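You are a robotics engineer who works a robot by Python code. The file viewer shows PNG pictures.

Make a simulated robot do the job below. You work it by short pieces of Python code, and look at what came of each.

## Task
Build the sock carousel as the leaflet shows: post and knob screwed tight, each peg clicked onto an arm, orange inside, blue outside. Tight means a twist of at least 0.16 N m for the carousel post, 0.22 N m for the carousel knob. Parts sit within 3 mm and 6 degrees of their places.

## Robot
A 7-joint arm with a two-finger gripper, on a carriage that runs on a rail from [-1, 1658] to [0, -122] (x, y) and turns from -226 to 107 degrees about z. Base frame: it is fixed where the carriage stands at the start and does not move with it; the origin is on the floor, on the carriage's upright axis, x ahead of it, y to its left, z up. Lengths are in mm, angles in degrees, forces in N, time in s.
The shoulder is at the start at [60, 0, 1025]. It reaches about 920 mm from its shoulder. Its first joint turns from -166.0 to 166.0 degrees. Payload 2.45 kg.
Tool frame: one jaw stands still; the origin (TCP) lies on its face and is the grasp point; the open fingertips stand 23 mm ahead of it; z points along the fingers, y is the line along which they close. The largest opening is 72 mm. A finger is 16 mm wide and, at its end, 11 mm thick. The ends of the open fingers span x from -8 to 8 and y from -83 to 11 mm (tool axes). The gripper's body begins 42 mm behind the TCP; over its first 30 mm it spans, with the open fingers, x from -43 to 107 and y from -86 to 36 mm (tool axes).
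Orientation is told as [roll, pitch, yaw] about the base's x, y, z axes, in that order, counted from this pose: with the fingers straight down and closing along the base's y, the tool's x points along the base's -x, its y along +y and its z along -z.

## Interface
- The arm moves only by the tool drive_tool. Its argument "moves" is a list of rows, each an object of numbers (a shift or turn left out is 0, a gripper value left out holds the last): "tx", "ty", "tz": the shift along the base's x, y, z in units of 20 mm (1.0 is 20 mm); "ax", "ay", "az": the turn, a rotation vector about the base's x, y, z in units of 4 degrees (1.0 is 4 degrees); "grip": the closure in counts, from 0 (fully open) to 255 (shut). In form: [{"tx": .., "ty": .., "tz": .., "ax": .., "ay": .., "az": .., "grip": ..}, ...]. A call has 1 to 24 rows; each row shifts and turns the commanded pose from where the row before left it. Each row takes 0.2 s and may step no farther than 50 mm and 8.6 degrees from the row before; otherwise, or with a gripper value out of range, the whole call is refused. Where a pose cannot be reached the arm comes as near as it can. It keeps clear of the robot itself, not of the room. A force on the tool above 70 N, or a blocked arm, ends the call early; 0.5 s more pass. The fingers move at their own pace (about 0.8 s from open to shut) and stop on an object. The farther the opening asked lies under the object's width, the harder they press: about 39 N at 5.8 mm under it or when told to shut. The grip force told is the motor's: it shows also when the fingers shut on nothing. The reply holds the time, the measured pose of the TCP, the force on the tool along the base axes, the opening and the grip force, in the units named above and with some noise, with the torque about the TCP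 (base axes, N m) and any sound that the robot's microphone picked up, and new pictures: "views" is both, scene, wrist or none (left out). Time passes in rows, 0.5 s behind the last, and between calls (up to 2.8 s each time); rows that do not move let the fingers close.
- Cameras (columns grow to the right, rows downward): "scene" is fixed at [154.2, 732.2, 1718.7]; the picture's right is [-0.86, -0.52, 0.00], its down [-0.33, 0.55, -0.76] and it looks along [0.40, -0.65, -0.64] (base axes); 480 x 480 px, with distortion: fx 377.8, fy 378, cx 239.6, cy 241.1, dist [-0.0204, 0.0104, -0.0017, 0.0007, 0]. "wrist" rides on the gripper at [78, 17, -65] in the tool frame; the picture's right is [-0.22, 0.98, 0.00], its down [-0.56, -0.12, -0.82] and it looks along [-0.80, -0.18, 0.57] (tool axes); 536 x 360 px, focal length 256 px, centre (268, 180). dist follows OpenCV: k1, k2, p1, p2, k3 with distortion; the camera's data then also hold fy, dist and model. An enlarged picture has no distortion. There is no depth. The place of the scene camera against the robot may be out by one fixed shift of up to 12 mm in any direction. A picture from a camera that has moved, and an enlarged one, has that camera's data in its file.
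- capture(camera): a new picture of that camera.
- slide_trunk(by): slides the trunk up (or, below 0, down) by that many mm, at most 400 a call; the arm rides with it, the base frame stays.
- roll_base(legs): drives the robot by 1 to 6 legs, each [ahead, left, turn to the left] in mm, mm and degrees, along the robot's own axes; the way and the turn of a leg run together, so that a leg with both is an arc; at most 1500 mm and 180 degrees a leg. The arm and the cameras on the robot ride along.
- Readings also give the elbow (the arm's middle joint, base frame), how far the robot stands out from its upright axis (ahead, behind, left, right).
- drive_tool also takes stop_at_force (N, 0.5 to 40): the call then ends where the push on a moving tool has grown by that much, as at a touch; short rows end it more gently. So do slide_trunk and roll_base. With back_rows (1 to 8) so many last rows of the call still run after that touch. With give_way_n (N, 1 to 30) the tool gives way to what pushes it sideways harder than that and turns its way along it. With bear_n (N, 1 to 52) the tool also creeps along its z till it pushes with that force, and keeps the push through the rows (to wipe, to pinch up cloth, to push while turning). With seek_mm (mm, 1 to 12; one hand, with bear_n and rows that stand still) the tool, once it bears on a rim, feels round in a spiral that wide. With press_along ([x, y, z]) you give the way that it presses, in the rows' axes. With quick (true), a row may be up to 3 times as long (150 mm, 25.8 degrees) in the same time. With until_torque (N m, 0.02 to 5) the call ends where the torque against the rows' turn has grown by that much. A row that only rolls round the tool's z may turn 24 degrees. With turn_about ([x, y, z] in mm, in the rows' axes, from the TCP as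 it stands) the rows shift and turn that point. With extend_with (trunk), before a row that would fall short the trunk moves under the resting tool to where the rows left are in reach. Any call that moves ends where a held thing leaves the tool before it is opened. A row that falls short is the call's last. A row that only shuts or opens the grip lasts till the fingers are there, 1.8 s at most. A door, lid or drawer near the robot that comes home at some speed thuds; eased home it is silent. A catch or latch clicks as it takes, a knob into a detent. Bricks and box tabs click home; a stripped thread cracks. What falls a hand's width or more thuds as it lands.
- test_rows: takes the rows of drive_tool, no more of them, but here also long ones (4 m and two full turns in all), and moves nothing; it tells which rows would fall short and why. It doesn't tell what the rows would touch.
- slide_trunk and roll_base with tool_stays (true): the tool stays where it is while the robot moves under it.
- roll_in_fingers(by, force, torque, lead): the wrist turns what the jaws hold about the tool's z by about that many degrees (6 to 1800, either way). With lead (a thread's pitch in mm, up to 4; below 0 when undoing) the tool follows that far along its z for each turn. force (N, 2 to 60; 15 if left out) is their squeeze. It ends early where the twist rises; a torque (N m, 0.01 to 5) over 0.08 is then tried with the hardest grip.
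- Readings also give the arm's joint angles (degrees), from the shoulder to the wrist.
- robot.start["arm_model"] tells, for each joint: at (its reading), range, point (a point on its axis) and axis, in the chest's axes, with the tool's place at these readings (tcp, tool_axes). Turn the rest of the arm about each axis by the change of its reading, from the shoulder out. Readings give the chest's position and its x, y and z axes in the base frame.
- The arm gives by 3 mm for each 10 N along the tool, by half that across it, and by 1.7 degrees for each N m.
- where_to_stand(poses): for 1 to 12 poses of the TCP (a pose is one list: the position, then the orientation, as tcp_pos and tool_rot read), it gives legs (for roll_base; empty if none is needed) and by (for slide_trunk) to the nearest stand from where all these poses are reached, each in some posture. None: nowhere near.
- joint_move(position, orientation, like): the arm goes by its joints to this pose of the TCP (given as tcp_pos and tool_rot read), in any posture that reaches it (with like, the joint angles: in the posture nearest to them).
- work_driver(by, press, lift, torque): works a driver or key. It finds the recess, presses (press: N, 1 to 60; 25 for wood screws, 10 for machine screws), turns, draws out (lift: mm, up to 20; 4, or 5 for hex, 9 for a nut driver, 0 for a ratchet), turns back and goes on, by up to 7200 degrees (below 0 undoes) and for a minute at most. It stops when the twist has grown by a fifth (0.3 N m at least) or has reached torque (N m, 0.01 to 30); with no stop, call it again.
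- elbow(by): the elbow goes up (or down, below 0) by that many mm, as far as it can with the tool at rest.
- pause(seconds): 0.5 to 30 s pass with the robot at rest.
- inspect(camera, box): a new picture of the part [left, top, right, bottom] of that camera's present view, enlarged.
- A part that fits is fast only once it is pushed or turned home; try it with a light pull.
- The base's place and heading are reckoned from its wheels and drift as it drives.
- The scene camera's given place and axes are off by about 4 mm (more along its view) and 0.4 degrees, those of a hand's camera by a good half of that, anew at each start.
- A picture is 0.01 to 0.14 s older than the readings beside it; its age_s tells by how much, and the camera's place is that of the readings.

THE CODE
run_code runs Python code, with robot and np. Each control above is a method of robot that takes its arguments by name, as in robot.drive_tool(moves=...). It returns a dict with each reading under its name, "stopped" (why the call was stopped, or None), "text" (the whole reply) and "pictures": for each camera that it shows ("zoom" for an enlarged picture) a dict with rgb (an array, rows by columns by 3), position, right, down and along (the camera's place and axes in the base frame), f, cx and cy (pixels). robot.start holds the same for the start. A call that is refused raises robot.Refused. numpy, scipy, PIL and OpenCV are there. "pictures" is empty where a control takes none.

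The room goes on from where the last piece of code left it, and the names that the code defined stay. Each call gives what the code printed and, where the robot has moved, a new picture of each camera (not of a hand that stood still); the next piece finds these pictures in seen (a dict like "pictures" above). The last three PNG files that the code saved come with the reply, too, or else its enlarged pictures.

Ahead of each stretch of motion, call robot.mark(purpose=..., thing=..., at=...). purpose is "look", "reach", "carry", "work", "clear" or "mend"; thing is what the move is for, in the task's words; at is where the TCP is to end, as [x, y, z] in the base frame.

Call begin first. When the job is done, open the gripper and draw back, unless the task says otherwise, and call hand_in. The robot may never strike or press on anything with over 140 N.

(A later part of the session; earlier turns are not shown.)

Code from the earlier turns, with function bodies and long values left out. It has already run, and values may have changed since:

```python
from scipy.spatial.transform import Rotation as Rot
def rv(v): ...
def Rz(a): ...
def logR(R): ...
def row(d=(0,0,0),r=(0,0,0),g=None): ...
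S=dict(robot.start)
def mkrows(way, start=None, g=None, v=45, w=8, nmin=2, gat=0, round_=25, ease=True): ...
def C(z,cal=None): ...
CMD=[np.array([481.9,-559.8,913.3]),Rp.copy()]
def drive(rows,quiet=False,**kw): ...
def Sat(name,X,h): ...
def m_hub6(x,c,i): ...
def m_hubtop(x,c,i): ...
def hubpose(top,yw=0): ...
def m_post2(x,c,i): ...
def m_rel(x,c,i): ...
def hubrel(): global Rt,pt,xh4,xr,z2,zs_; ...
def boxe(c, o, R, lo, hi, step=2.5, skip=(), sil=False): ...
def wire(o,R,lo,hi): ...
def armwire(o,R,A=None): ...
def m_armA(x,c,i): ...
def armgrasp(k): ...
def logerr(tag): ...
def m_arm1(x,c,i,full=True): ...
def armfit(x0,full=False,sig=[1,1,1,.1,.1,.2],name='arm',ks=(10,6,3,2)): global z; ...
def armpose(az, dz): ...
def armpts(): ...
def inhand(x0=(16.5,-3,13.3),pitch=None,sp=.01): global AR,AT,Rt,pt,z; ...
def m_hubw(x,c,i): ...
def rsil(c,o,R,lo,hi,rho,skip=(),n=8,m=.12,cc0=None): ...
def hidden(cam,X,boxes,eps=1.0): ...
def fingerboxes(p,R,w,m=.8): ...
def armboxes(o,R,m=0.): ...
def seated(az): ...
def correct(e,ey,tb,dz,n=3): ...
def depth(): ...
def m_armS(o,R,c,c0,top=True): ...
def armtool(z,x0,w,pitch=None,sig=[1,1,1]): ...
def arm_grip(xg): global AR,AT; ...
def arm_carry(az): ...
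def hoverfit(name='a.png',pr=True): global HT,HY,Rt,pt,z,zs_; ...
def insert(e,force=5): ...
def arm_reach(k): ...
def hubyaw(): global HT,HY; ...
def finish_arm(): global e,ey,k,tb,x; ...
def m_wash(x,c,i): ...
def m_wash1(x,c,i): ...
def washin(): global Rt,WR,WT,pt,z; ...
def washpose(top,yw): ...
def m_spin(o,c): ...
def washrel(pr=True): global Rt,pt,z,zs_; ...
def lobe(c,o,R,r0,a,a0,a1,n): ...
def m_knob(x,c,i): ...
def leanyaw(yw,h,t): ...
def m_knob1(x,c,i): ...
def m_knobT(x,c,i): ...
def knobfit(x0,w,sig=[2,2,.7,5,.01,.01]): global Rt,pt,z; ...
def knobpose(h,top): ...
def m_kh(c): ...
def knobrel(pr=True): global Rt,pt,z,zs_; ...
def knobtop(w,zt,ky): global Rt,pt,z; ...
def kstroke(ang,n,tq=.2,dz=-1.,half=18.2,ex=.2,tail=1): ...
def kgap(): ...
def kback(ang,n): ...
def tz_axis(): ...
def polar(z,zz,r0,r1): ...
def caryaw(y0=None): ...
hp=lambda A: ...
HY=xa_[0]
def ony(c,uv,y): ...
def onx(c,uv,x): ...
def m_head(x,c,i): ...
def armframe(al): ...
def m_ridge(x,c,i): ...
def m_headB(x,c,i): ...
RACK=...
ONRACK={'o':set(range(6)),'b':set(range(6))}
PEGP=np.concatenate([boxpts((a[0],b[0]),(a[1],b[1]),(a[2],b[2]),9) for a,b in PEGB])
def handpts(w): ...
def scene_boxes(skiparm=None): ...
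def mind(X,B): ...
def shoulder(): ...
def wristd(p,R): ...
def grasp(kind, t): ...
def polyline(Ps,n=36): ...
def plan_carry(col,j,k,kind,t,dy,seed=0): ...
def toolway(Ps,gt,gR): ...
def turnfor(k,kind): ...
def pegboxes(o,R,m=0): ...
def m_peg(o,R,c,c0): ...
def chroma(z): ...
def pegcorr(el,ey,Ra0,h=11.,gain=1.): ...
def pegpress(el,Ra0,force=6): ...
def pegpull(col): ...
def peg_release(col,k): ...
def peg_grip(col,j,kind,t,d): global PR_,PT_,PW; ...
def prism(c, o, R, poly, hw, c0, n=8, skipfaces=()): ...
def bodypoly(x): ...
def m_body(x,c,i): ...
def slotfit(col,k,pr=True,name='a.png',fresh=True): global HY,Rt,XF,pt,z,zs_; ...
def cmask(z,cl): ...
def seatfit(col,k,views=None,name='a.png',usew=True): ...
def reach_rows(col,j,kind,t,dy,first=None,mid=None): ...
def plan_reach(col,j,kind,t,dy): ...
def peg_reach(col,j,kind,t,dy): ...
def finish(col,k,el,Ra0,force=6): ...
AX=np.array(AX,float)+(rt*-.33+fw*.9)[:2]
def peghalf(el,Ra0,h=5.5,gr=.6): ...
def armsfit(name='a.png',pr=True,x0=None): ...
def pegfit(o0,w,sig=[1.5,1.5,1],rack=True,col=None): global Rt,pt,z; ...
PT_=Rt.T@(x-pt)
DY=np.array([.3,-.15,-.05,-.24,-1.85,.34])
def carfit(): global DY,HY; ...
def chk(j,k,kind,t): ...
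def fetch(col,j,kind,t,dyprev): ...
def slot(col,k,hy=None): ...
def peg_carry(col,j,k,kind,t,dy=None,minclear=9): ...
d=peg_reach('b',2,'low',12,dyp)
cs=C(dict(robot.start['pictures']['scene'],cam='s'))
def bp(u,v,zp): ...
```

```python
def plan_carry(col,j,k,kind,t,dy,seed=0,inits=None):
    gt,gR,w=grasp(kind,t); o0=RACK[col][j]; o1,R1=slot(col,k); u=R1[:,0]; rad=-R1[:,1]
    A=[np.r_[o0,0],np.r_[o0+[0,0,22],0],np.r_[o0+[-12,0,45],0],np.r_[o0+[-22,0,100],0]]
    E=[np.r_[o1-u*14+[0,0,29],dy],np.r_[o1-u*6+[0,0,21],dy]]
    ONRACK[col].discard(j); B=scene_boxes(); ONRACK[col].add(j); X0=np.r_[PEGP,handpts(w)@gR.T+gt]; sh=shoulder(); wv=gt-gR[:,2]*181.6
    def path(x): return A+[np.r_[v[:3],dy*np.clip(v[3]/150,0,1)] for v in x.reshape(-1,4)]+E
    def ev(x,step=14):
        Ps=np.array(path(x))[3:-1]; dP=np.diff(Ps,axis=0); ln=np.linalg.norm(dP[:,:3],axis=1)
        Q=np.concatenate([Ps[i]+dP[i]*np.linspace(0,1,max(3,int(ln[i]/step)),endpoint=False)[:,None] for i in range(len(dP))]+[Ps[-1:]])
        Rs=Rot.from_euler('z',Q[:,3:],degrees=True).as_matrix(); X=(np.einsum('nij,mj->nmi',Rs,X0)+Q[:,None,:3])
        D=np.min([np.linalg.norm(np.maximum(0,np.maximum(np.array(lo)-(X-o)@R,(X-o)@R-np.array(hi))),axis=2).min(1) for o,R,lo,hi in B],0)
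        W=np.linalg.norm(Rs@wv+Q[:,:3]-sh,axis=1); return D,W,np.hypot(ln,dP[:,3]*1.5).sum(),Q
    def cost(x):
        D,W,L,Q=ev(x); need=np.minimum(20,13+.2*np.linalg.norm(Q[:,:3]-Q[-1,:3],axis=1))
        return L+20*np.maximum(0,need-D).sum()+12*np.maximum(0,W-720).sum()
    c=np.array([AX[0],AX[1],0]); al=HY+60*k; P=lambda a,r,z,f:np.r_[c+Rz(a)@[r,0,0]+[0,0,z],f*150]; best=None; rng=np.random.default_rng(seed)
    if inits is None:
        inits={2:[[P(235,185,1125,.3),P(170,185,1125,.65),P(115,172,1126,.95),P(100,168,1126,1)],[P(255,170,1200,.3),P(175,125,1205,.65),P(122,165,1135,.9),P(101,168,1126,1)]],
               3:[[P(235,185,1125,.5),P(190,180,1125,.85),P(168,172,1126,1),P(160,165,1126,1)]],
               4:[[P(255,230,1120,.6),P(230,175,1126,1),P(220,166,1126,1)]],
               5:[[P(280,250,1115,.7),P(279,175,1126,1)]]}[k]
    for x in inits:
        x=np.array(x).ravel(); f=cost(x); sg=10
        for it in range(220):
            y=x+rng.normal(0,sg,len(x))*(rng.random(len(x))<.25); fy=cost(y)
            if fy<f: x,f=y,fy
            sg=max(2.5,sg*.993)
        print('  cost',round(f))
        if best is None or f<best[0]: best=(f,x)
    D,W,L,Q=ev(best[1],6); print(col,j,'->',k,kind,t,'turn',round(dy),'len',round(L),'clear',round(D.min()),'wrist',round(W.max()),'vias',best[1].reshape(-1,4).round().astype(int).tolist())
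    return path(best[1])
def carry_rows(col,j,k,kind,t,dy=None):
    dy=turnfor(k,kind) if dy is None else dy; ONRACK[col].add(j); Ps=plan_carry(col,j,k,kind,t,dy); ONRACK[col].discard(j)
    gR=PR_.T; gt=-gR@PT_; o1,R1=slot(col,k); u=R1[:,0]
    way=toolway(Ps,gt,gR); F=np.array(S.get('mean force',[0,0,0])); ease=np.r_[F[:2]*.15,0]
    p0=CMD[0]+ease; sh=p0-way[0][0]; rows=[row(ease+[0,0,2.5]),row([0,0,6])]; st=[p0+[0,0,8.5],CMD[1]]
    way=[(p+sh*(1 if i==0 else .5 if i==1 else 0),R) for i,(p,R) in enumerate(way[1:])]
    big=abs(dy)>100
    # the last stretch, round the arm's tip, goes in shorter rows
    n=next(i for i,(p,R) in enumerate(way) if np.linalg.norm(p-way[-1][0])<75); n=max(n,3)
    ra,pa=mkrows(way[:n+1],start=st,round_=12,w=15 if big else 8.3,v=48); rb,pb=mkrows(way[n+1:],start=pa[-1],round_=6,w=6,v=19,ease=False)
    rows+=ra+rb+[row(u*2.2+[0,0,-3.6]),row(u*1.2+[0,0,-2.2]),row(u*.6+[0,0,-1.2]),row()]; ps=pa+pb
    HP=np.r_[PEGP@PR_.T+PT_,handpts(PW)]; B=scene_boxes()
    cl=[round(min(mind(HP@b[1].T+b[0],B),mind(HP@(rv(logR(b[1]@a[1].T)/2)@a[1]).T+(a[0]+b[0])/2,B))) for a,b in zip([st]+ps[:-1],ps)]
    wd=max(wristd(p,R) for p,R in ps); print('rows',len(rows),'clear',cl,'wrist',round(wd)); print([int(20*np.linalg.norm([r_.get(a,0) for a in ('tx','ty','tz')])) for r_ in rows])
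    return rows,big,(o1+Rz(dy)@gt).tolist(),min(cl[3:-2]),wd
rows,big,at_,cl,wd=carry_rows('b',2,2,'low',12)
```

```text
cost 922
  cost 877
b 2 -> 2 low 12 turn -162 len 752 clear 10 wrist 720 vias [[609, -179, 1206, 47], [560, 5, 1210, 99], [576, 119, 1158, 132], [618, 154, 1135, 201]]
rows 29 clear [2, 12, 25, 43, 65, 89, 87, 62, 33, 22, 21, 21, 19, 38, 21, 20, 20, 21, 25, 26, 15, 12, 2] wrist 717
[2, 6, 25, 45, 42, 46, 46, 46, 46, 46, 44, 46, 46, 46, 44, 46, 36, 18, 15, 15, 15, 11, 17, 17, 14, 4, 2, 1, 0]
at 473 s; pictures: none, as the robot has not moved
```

```python
def do_carry(rows,big,at_,cl,wd,split):
    assert cl>=12 and wd<728
    tx=robot.test_rows(moves=rows[:min(split,24)])['text']; assert 'every row' in tx,tx
    robot.mark(purpose='carry',thing='blue peg',at=at_)
    r=drive(rows[:split],**(dict(quick=True) if big else {})); logerr('part')
    if split<len(rows):
        assert not r['stopped'] and not r.get('heard')
        tx=robot.test_rows(moves=rows[split:])['text']; assert 'every row' in tx,tx
        r=drive(rows[split:]); logerr('hover')
do_carry(rows,big,at_,cl,wd,19); print('elbow',S['elbow']); el,ey,Ra0=slotfit('b',2)
```

```text
t 477.4 p [596.0, 127.5, 1180.3] rot [-0.1, -11.8, -147.6] F [0.3, 0.9, -0.3] T [0.01, 0.02, 0.0] w 10.9 38.5 q [-75, 55, -58, 50, -7, 128, 108] joints allow a turn about the tool's z of: [100.0, -310.0]
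   err part [ 1.41  0.83 -0.44 -0.04  0.12  0.35]
t 479.5 p [631.3, 100.9, 1139.2] rot [0.1, -11.4, -161.9] F [-0.4, 1.5, 0.4] T [-0.02, 0.0, 0.02] w 10.9 38.9 q [-71, 61, -62, 49, 2, 127, 118] joints allow a turn about the tool's z of: [90.0, -330.0]
   err hover [ 1.27  0.27 -0.39 -0.1  -0.23  0.29]
elbow [340.6, 78.9, 1290.5]
fit [-0.32 -0.02  0.3   0.36 -0.09  0.05  0.15 -0.59  0.58 -0.01  0.1  -0.21] n 256 / 621 med 0.51 in 0.85
peg-slot radial/tang/up [ 0.78 -3.22 13.15] yaw err -0.02 tilt [-0.29  0.37]
at 479 s; pictures: scene, wrist, a.png
```

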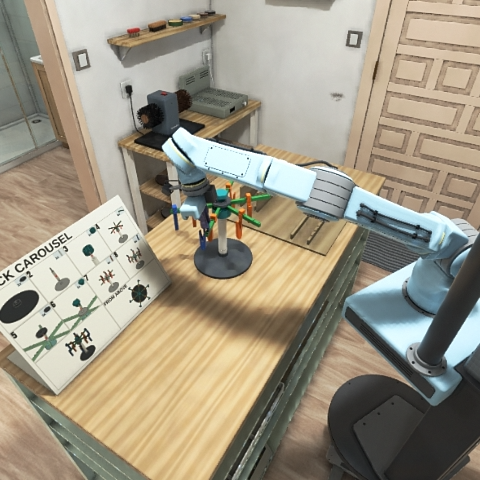

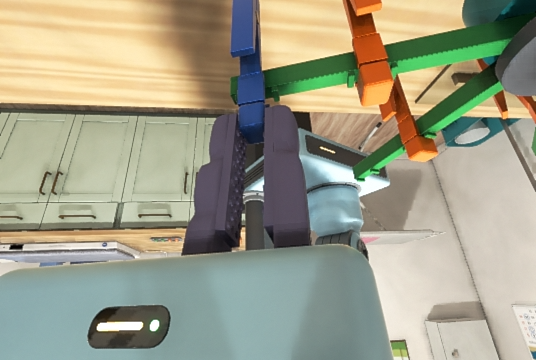

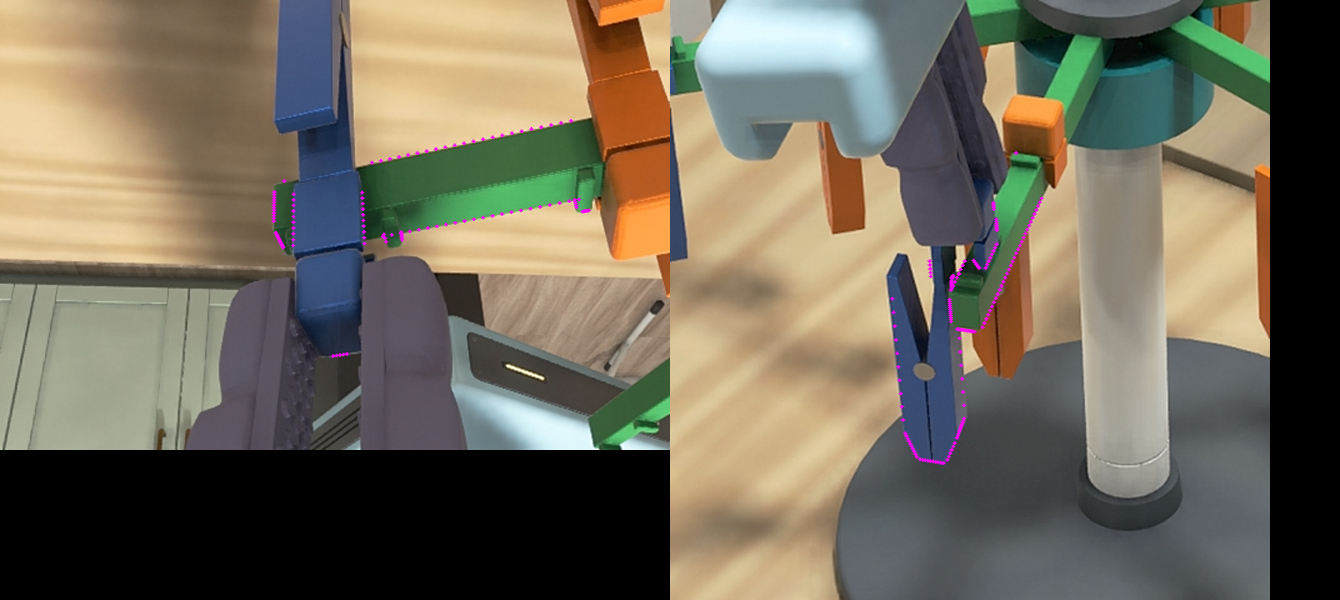

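```python
r=pegcorr(el*[.6,.8,1],ey,Ra0,h=11.5); logerr('corr'); print(r.get('heard'),S['force'])
el,ey,Ra0=slotfit('b',2)
```

```text
err corr [-1.03 -0.9   0.37 -0.06 -0.3   0.34]
None [-0.7, 0.2, -0.4]
fit [-0.33  0.05  0.36  0.31 -0.02 -0.02  0.13  0.83  0.76 -0.24  0.18 -0.24] n 251 / 621 med 0.34 in 0.89
peg-slot radial/tang/up [-0.28  0.13 11.96] yaw err 0.07 tilt [-0.45  0.38]
at 480 s; pictures: scene, wrist, a.png
```

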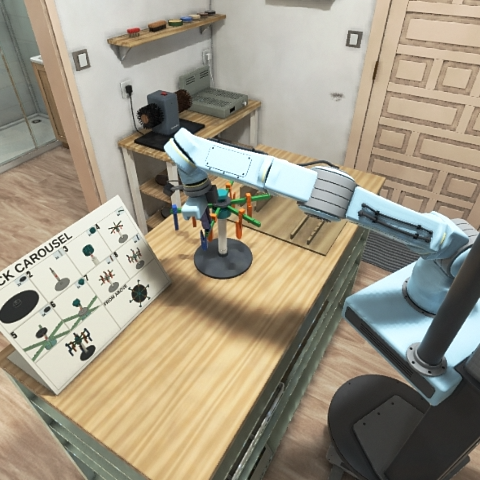

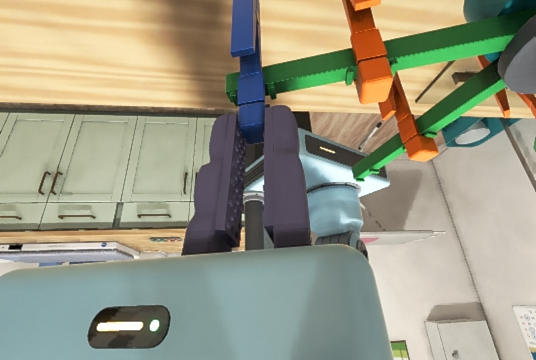

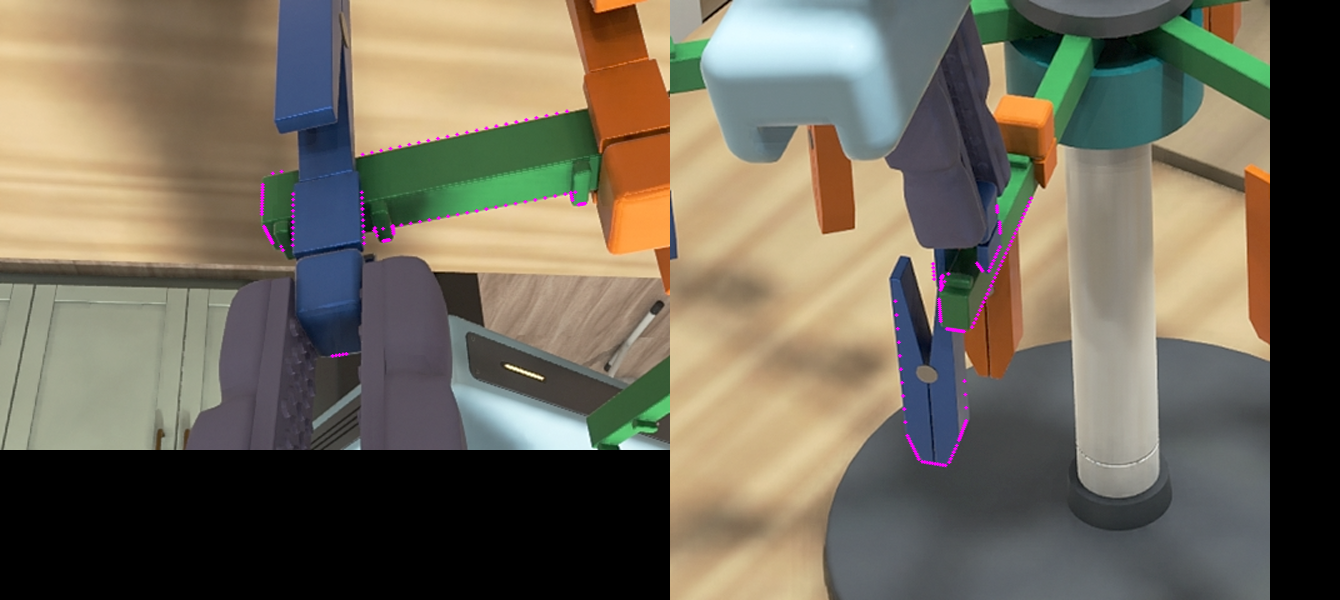

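```python
finish('b',2,el*[.3,0,1]+[0,-.1,0],Ra0)
```

```text
t 483.4 p [625.8, 100.9, 1125.3] rot [0.1, -11.5, -161.8] F [-0.4, -0.9, 2.2] T [0.04, -0.01, 0.04] w 10.9 38.9 q [-72, 61, -62, 52, 4, 124, 118] joints allow a turn about the tool's z of: [90.0, -330.0] | heard: snap | stopped in row 12: the force on the tool changed by as much as was asked; the commanded pose now lies on the row's line, as far along as the tool got
left -1.46 heard snap
fit [ 0.15  0.05 -0.21  0.32 -0.08 -0.03  0.19  0.34 -0.18  0.73  0.27 -0.13] n 193 / 621 med 0.41 in 0.95
peg-slot radial/tang/up [ 0.11 -0.25  0.06] yaw err 0.07 tilt [-0.4   0.22]
t 484.4 p [625.7, 100.7, 1125.6] rot [0.0, -11.5, -161.8] F [0.3, 0.0, -0.6] T [0.15, 0.02, 0.06] w 10.9 39.0 q [-72, 61, -62, 53, 4, 124, 118] joints allow a turn about the tool's z of: [90.0, -330.0] | stopped in row 3: the force on the tool changed by as much as was asked; the commanded pose now lies on the row's line, as far along as the tool got
holds True
b 2 peg on arm: radial 0.11 up 0.46 tang 0.14 swing -0.19 tilt -0.39 arm [-0.55  0.28  0.28 -0.04]
at 486 s; pictures: scene, wrist, a.png, b.png
```

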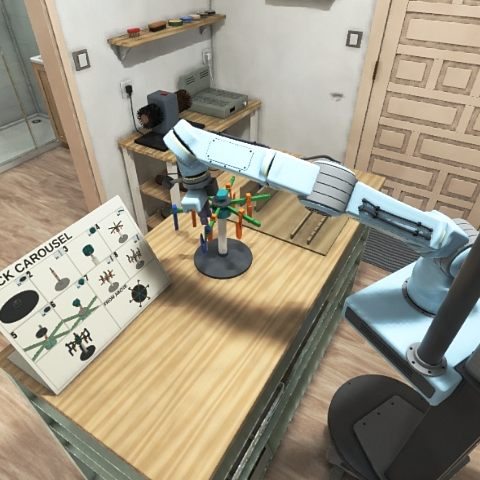

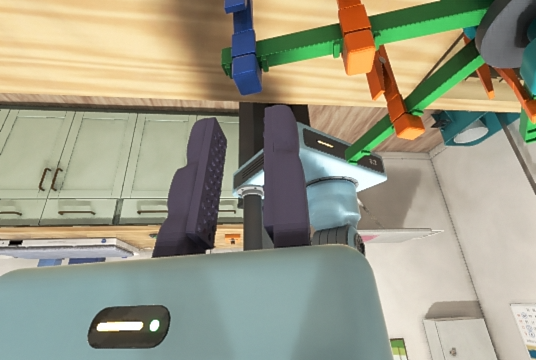

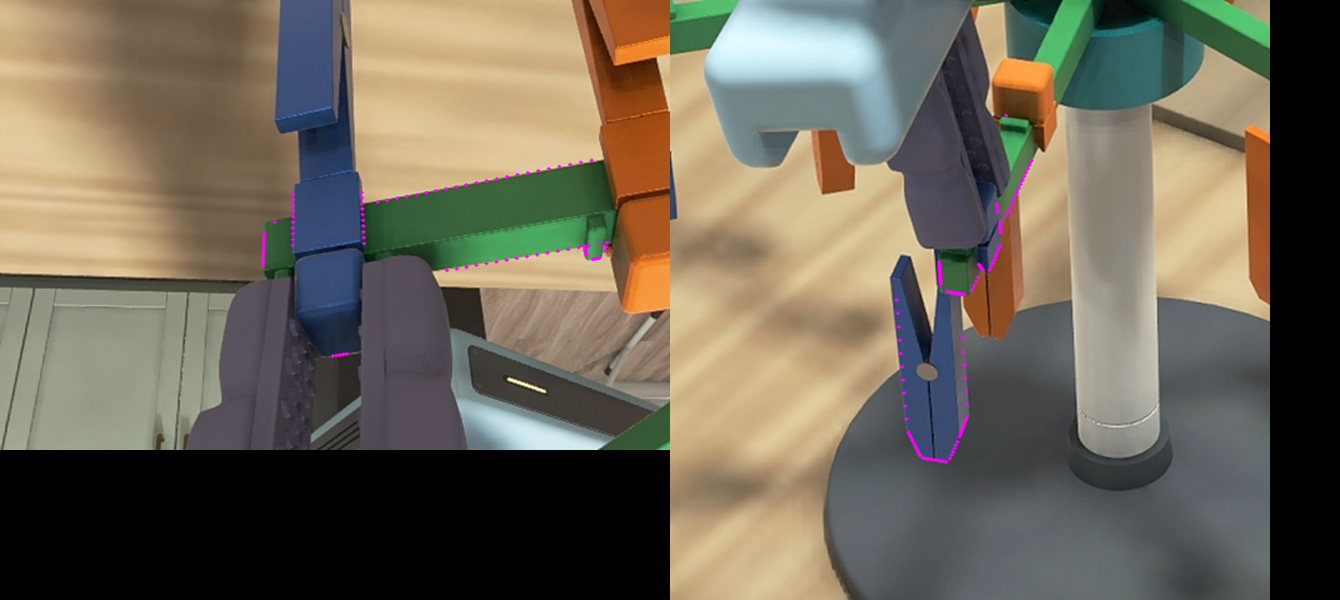

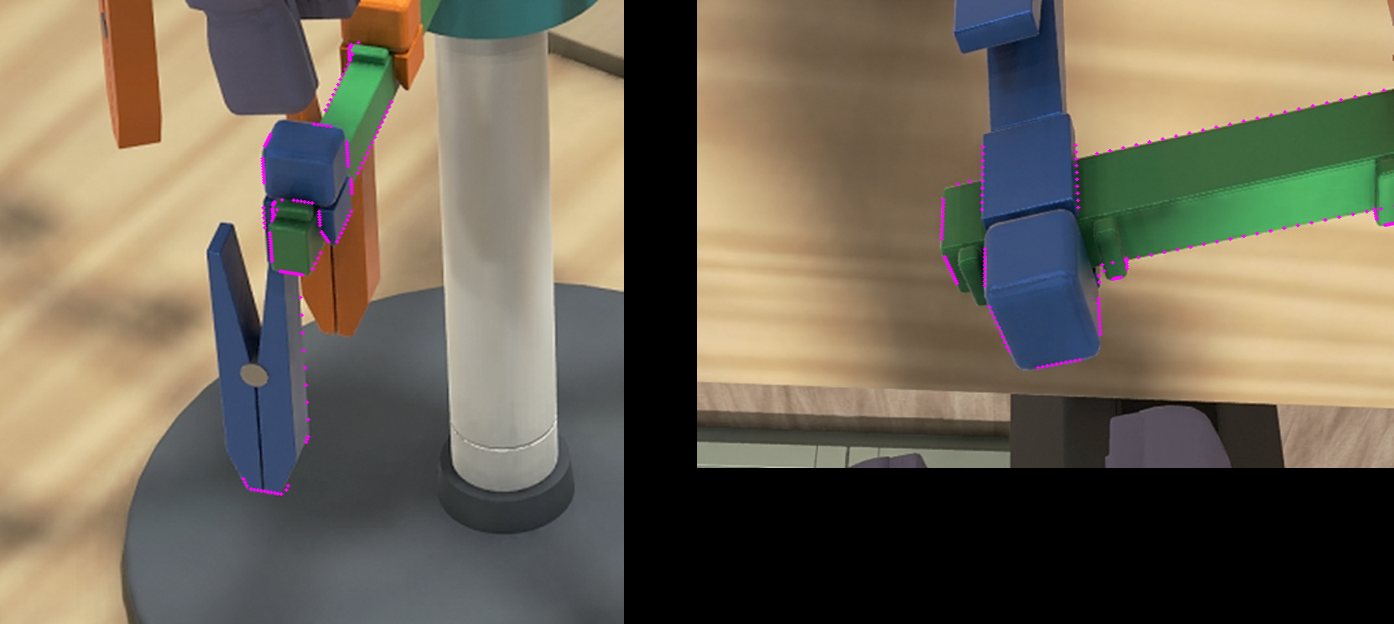

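```python
fetch('b',3,'low',15,turnfor(2,'low'))
rows,big,at_,cl,wd=carry_rows('b',3,3,'low',15)
```

```text
return vias [645, -12, 1178, 675, -141, 1167, 41, 91]
rows 20 clear 20 wrist 710
t 490.1 p [749.7, -418.4, 1002.3] rot [-0.2, -14.9, 0.0] F [-0.3, 0.2, -0.8] T [0.01, -0.01, -0.04] w 21.6 0.1 q [-8, 65, -9, 43, -3, 69, -48] joints allow a turn about the tool's z of: [240.0, -140.0]
   err down [ 0.56  1.43 -0.54 -0.17  0.11 -0.1 ]
fit [ 755.95 -430.51  972.96] n 50 / 72 med 0.2 in 1.0
peg offset from ideal grasp [ 0.28 -6.04 -0.2 ]
t 491.7 p [749.8, -424.3, 1003.5] rot [-0.2, -14.9, 0.0] F [0.6, -0.1, 0.5] T [0.02, 0.0, -0.01] w 10.8 39.1 q [-8, 66, -9, 42, -4, 70, -49] mean force: [0.25, -0.3, 0.37] | joints allow a turn about the tool's z of: [240.0, -140.0]
fit [ 755.27 -429.9   974.57] n 42 / 72 med 0.47 in 0.83
peg in tool [ 1.56 -4.84 29.33] ideal [ 1.65 -5.8  29.15]
arm yaw [-11.47 -12.62 -12.11 -12.01 -13.4  -12.16] tangential at r=81 [ 0.76 -0.57  0.03  0.14 -1.46 -0.03]
  cost 647
b 3 -> 3 low 15 turn -102 len 592 clear 10 wrist 707 vias [[544, -156, 1127, 77], [492, -23, 1131, 126], [492, 15, 1139, 136], [510, 28, 1139, 143]]
rows 26 clear [2, 11, 22, 28, 35, 49, 71, 72, 40, 23, 20, 47, 27, 22, 21, 20, 19, 18, 13, 2] wrist 710
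[2, 6, 24, 44, 38, 44, 44, 44, 44, 44, 44, 44, 44, 44, 35, 17, 16, 16, 15, 14, 16, 15, 4, 2, 1, 0]
at 492 s; pictures: scene, wrist, c.png, d.png
```

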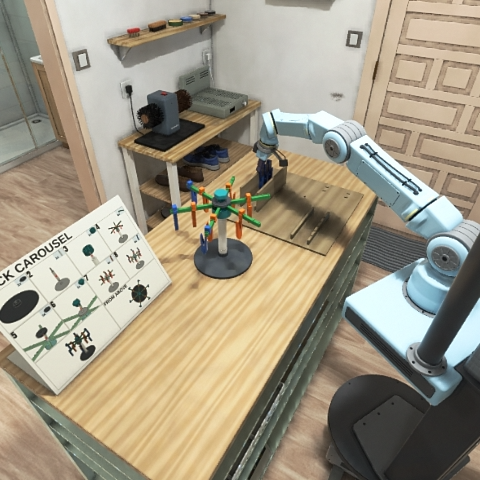

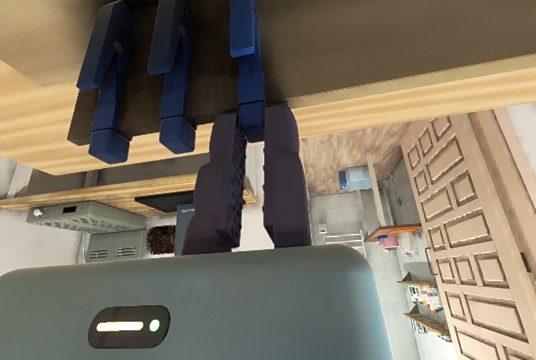

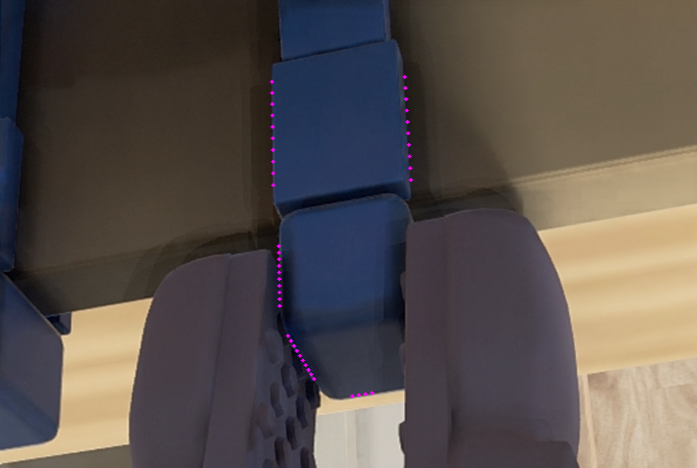

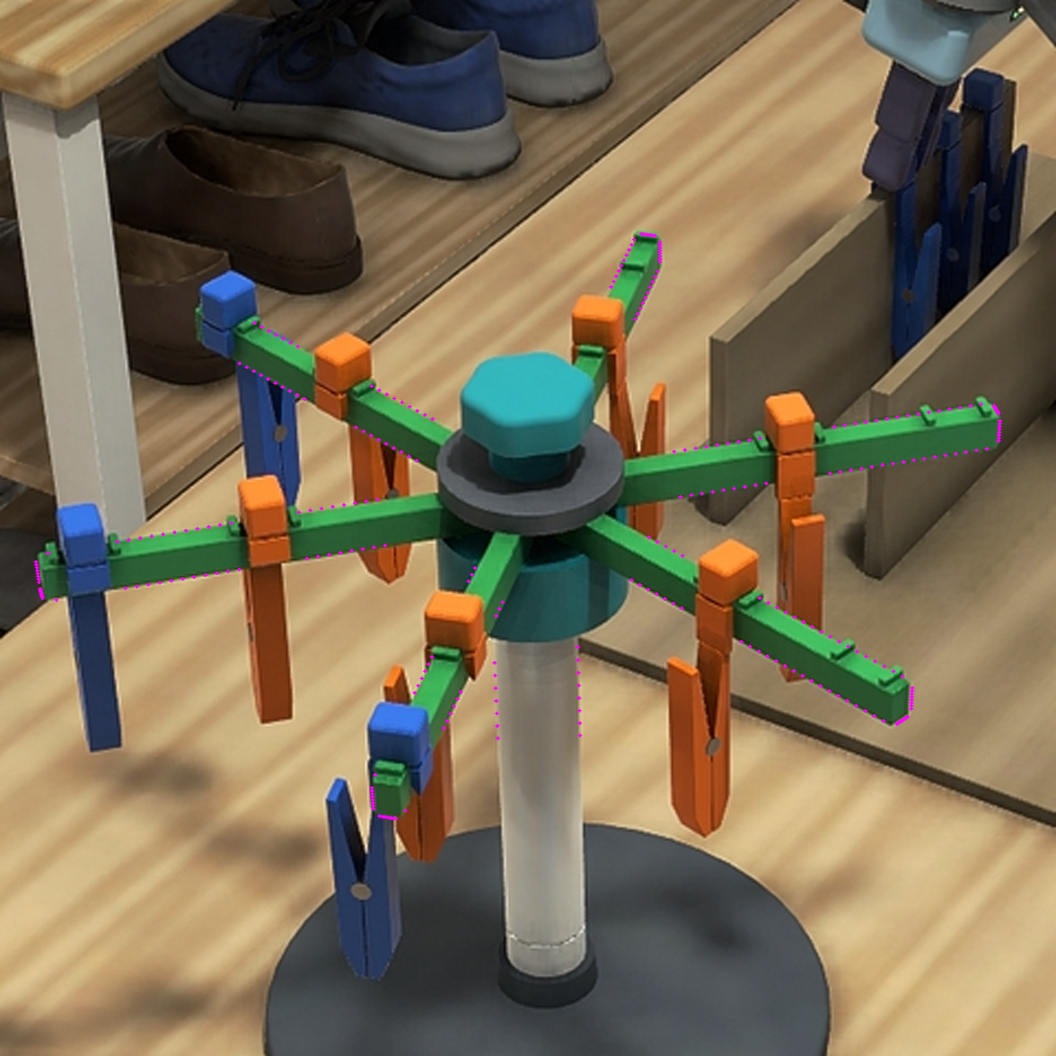

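```python
mr=max(4*np.linalg.norm([r_.get(a,0) for a in ('ax','ay','az')]) for r_ in rows); print('max turn',mr)
do_carry(rows,mr>8.55,at_,cl,wd,15); print('elbow',S['elbow']); el,ey,Ra0=slotfit('b',3)
```

```text
max turn 10.555033463080688
t 495.2 p [504.8, -34.3, 1164.3] rot [0.0, -14.8, -82.0] F [1.1, -0.1, -0.1] T [0.0, 0.03, -0.01] w 10.8 38.4 q [-83, 26, -48, 101, -15, 72, 69] joints allow a turn about the tool's z of: [210.0, -260.0]
   err part [ 2.26 -1.58  3.84  0.16 -0.   -0.36]
t 497.6 p [539.8, 10.8, 1139.4] rot [-0.1, -15.1, -101.7] F [0.2, -1.0, 0.1] T [0.01, -0.01, -0.01] w 10.8 39.0 q [-81, 37, -48, 90, -10, 83, 82] joints allow a turn about the tool's z of: [180.0, -290.0]
   err hover [ 1.19  0.44 -0.75 -0.15  0.15  0.39]
elbow [238.2, 49.2, 1411.7]
fit [-0.36  0.02  0.21 -0.28 -0.18 -0.2   0.05 -1.19  0.16  0.36 -0.35 -0.05] n 281 / 613 med 0.46 in 0.94
peg-slot radial/tang/up [ 0.71 -1.46 13.42] yaw err 0.69 tilt [ 0.53 -0.07]
at 498 s; pictures: scene, wrist, a.png
```

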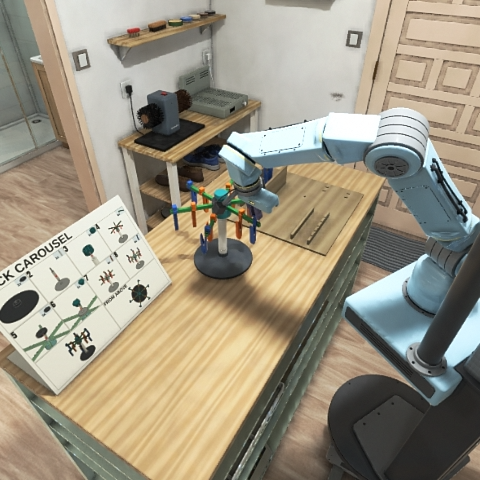

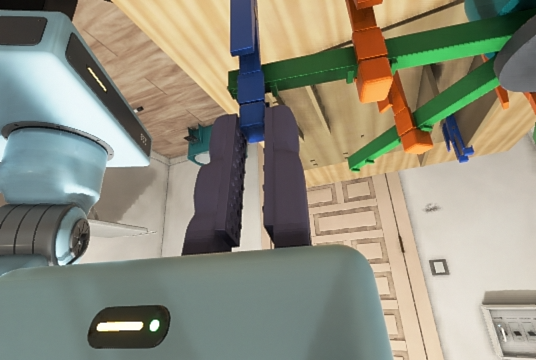

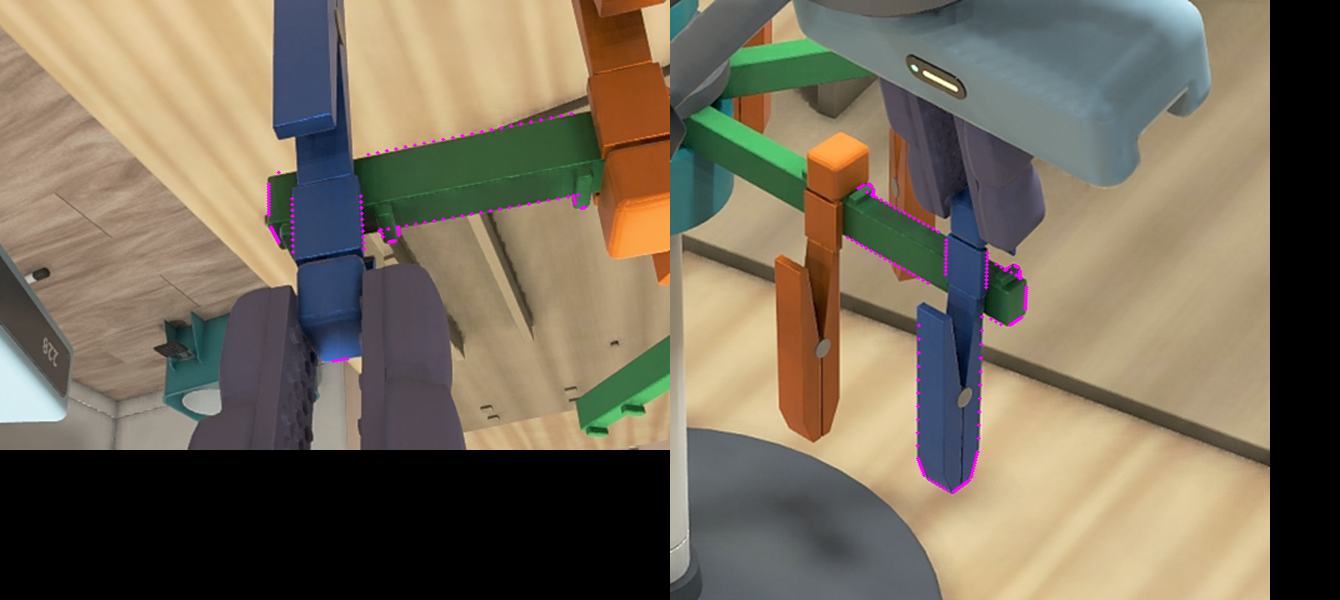

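```python
r=pegcorr(el*[.5,1,1],ey*.8,Ra0,h=11); logerr('corr'); print(r.get('heard'),S['force'])
el,ey,Ra0=slotfit('b',3)
```

```text
err corr [-0.67  0.08 -0.91 -0.11  0.23 -0.2 ]
None [0.2, -0.4, -0.6]
fit [-0.27  0.01  0.21 -0.08 -0.14 -0.17  0.04  0.11 -0.2   0.02 -0.15 -0.12] n 275 / 613 med 0.44 in 0.94
peg-slot radial/tang/up [ 0.8  -0.04 10.51] yaw err -0.65 tilt [ 0.31 -0.09]
at 499 s; pictures: scene, wrist, a.png
```

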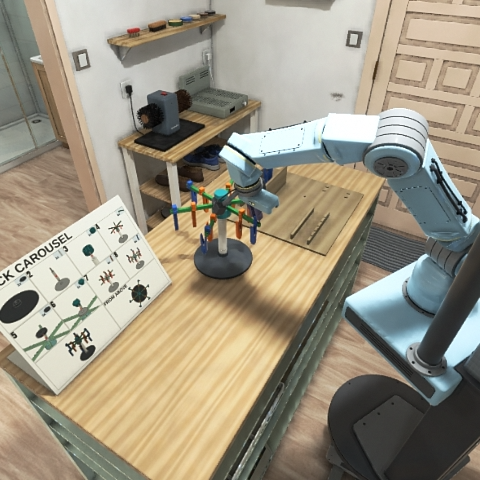

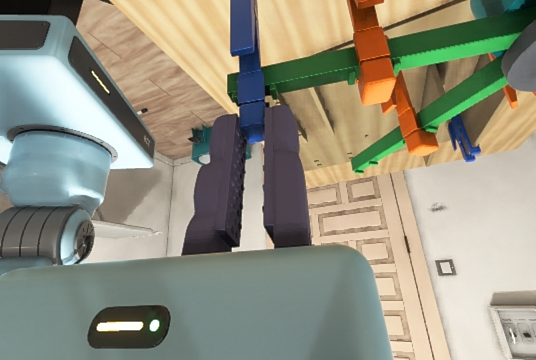

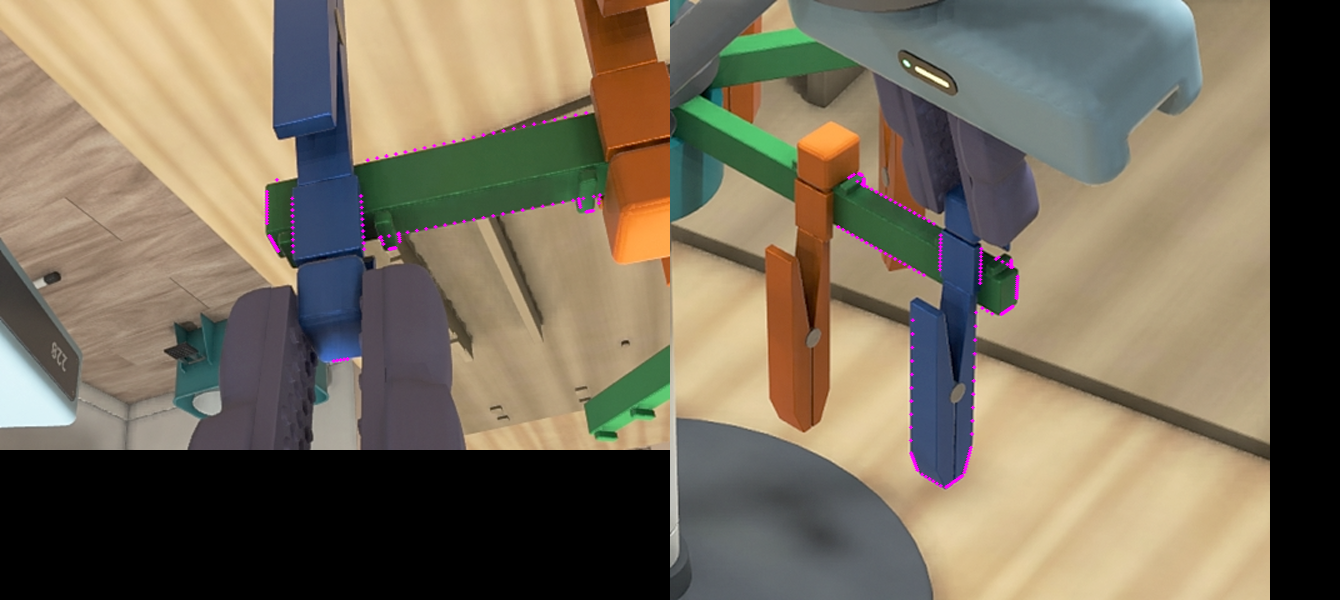

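```python
finish('b',3,el*[.5,0,1]+[0,-.1,0],Ra0)
```

```text
t 501.2 p [538.5, 8.7, 1128.9] rot [-0.2, -15.0, -102.8] F [-1.0, 0.5, 0.7] T [0.04, -0.05, 0.0] w 10.8 38.8 q [-80, 38, -48, 91, -8, 81, 83] joints allow a turn about the tool's z of: [180.0, -290.0] | heard: snap | stopped in row 11: the force on the tool changed by as much as was asked; the commanded pose now lies on the row's line, as far along as the tool got
left 1.62 heard snap
fit [-0.15 -0.    0.12  0.2  -0.21 -0.09  0.11 -0.63  0.08 -0.75 -0.09 -0.06] n 226 / 613 med 0.39 in 0.94
peg-slot radial/tang/up [ 0.22 -0.33  0.86] yaw err -0.88 tilt [ 0.15 -0.06]
t 502.9 p [537.8, 8.4, 1127.9] rot [-0.4, -15.0, -102.7] F [0.0, -0.4, -1.2] T [0.07, 0.04, -0.03] w 10.8 39.4 q [-80, 38, -48, 91, -9, 82, 83] joints allow a turn about the tool's z of: [180.0, -290.0] | stopped in row 6: the force on the tool changed by as much as was asked; the commanded pose now lies on the row's line, as far along as the tool got
holds True
b 3 peg on arm: radial 0.28 up 0.61 tang -0.03 swing -0.24 tilt -0.01 arm [-0.68  0.79  0.17  0.21]
at 505 s; pictures: scene, wrist, a.png, b.png
```

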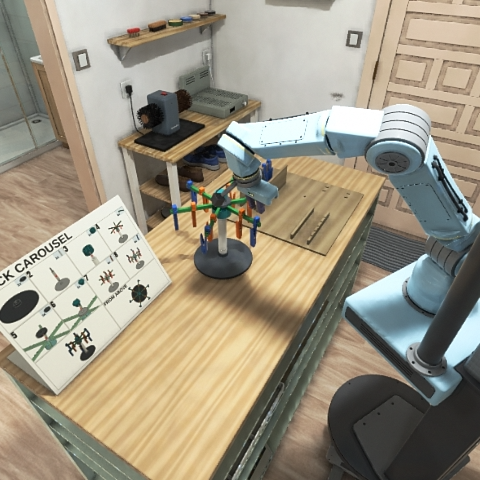

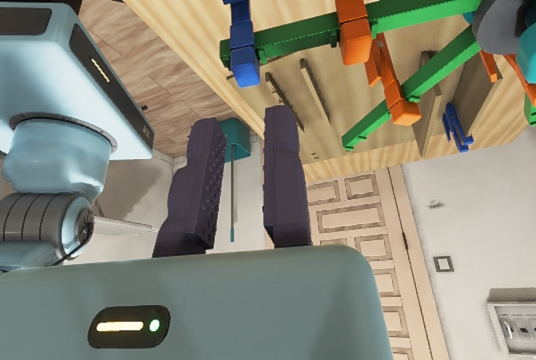

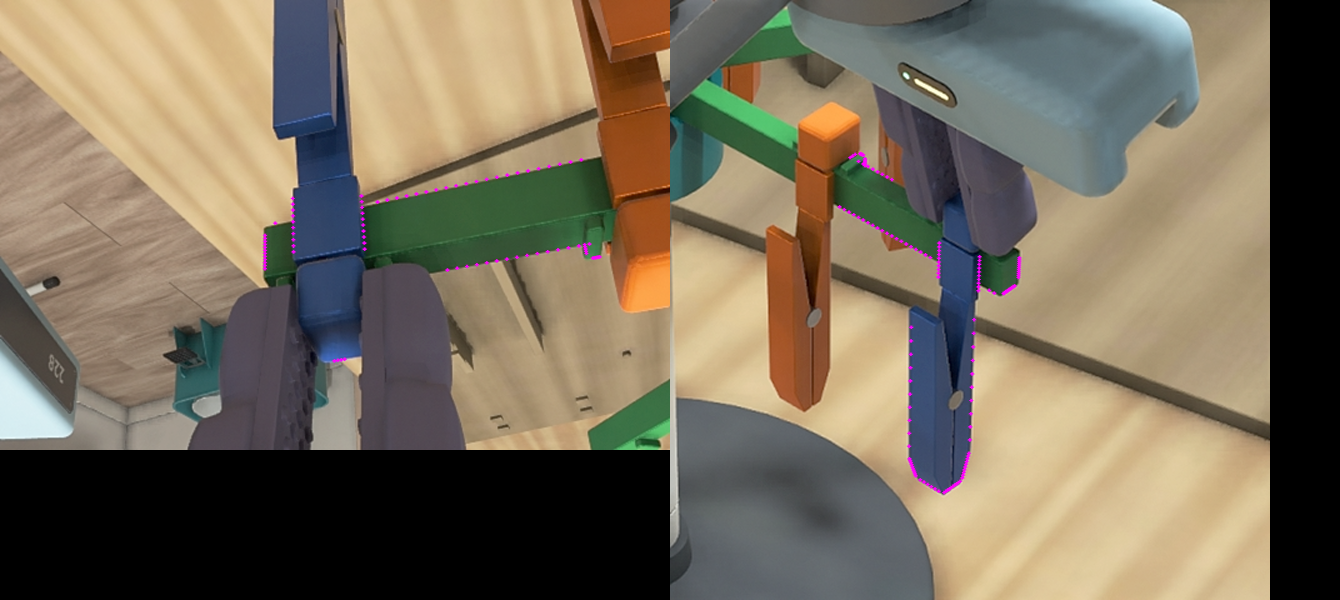

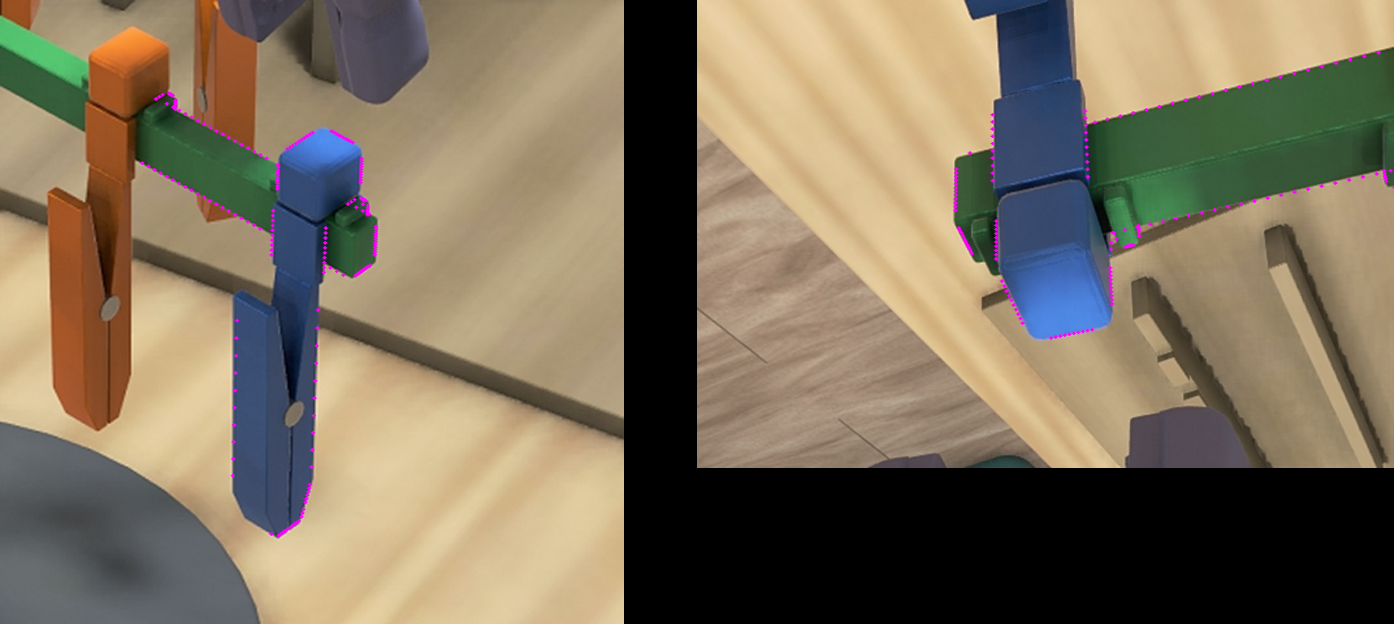

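```python
fetch('b',4,'low',18,turnfor(3,'low'))
rows,big,at_,cl,wd=carry_rows('b',4,4,'low',18)
```

```text
return vias [559, -45, 1160, 641, -240, 1126, 8, 125]
rows 19 clear 20 wrist 717
t 508.5 p [748.1, -457.3, 1003.9] rot [0.1, -18.0, 0.0] F [0.0, 0.6, 0.7] T [-0.01, 0.01, 0.01] w 21.7 0.1 q [-3, 67, -2, 40, -7, 68, -49] joints allow a turn about the tool's z of: [240.0, -130.0]
   err down [-0.49  0.19  0.55  0.13  0.03  0.01]
fit [ 756.49 -468.65  974.92] n 44 / 72 med 0.27 in 0.93
peg offset from ideal grasp [ 1.88 -4.93  0.68]
t 510.1 p [749.0, -461.6, 1003.8] rot [0.1, -18.0, 0.0] F [0.5, 0.0, -1.0] T [-0.04, -0.01, -0.02] w 10.9 39.4 q [-2, 68, -2, 38, -8, 69, -50] mean force: [0.35, -0.25, 0.65] | joints allow a turn about the tool's z of: [240.0, -130.0]
fit [ 755.51 -467.08  974.34] n 40 / 72 med 0.43 in 0.82
peg in tool [ 2.55 -4.94 29.8 ] ideal [ 2.09 -5.8  29.44]
arm yaw [-11.47 -12.6  -12.09 -11.48 -13.39 -12.17] tangential at r=81 [ 0.76 -0.54  0.05  0.75 -1.45 -0.05]
  cost 467
b 4 -> 4 low 18 turn -42 len 432 clear 11 wrist 713 vias [[608, -272, 1110, 87], [539, -150, 1139, 134], [540, -134, 1139, 136]]
rows 22 clear [2, 11, 23, 27, 34, 45, 64, 86, 81, 46, 29, 25, 21, 18, 13, 2] wrist 716
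[2, 6, 23, 43, 37, 43, 43, 43, 43, 43, 43, 43, 35, 17, 14, 14, 14, 13, 4, 2, 1, 0]
at 510 s; pictures: scene, wrist, c.png, d.png
```

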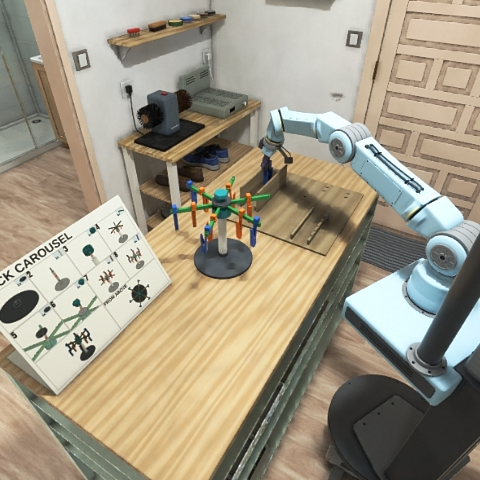

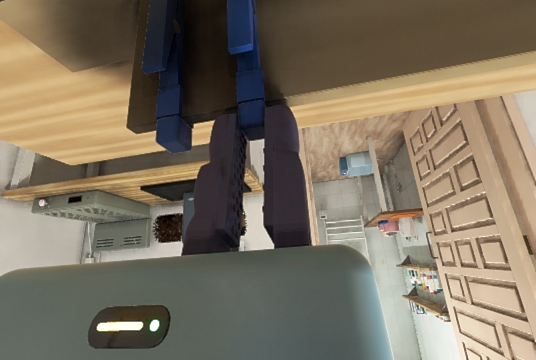

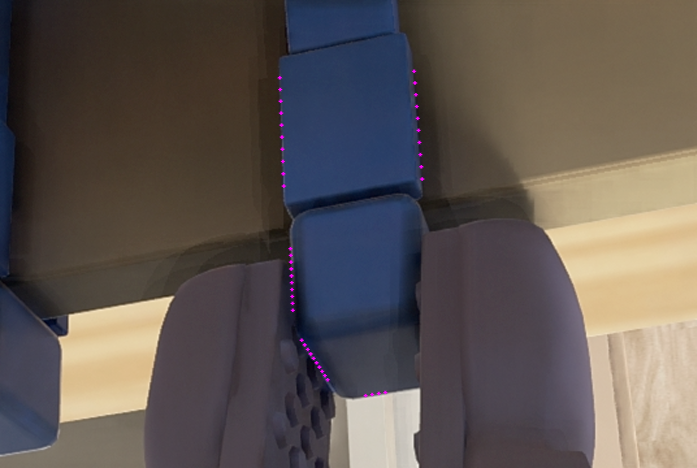

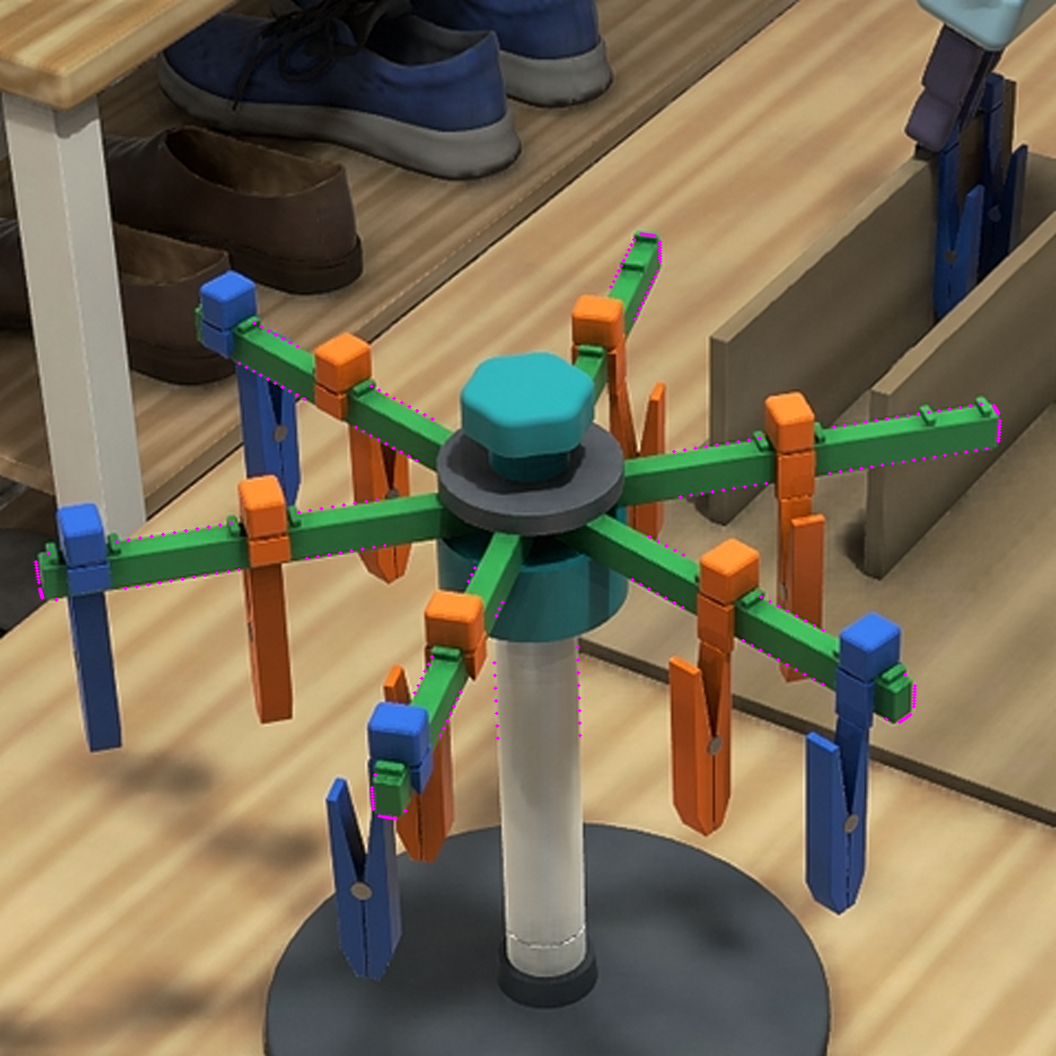

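```python
do_carry(rows,False,at_,cl,wd,len(rows)); print('elbow',S['elbow']); el,ey,Ra0=slotfit('b',4); print(HY,DY)
```

```text
t 514.8 p [568.1, -112.5, 1139.0] rot [0.2, -17.9, -41.8] F [0.9, 0.5, -0.3] T [0.0, -0.01, 0.01] w 10.9 38.7 q [-57, 24, -27, 102, -16, 50, 36] joints allow a turn about the tool's z of: [260.0, -230.0]
   err part [ 1.12 -0.01 -1.2   0.19 -0.07  0.31]
elbow [236.6, -66.5, 1462.2]
fit [-0.07 -0.06 -0.25 -1.2   0.03 -0.06  0.01 -1.68 -0.22  0.78 -0.21 -0.14] n 223 / 600 med 0.47 in 0.98
peg-slot radial/tang/up [ 0.5  -2.37 13.78] yaw err 1.55 tilt [0.13 0.32]
-12.126935234368002 [ 0.66 -0.47  0.04  0.65 -1.26 -0.04]
at 515 s; pictures: scene, wrist, a.png
```

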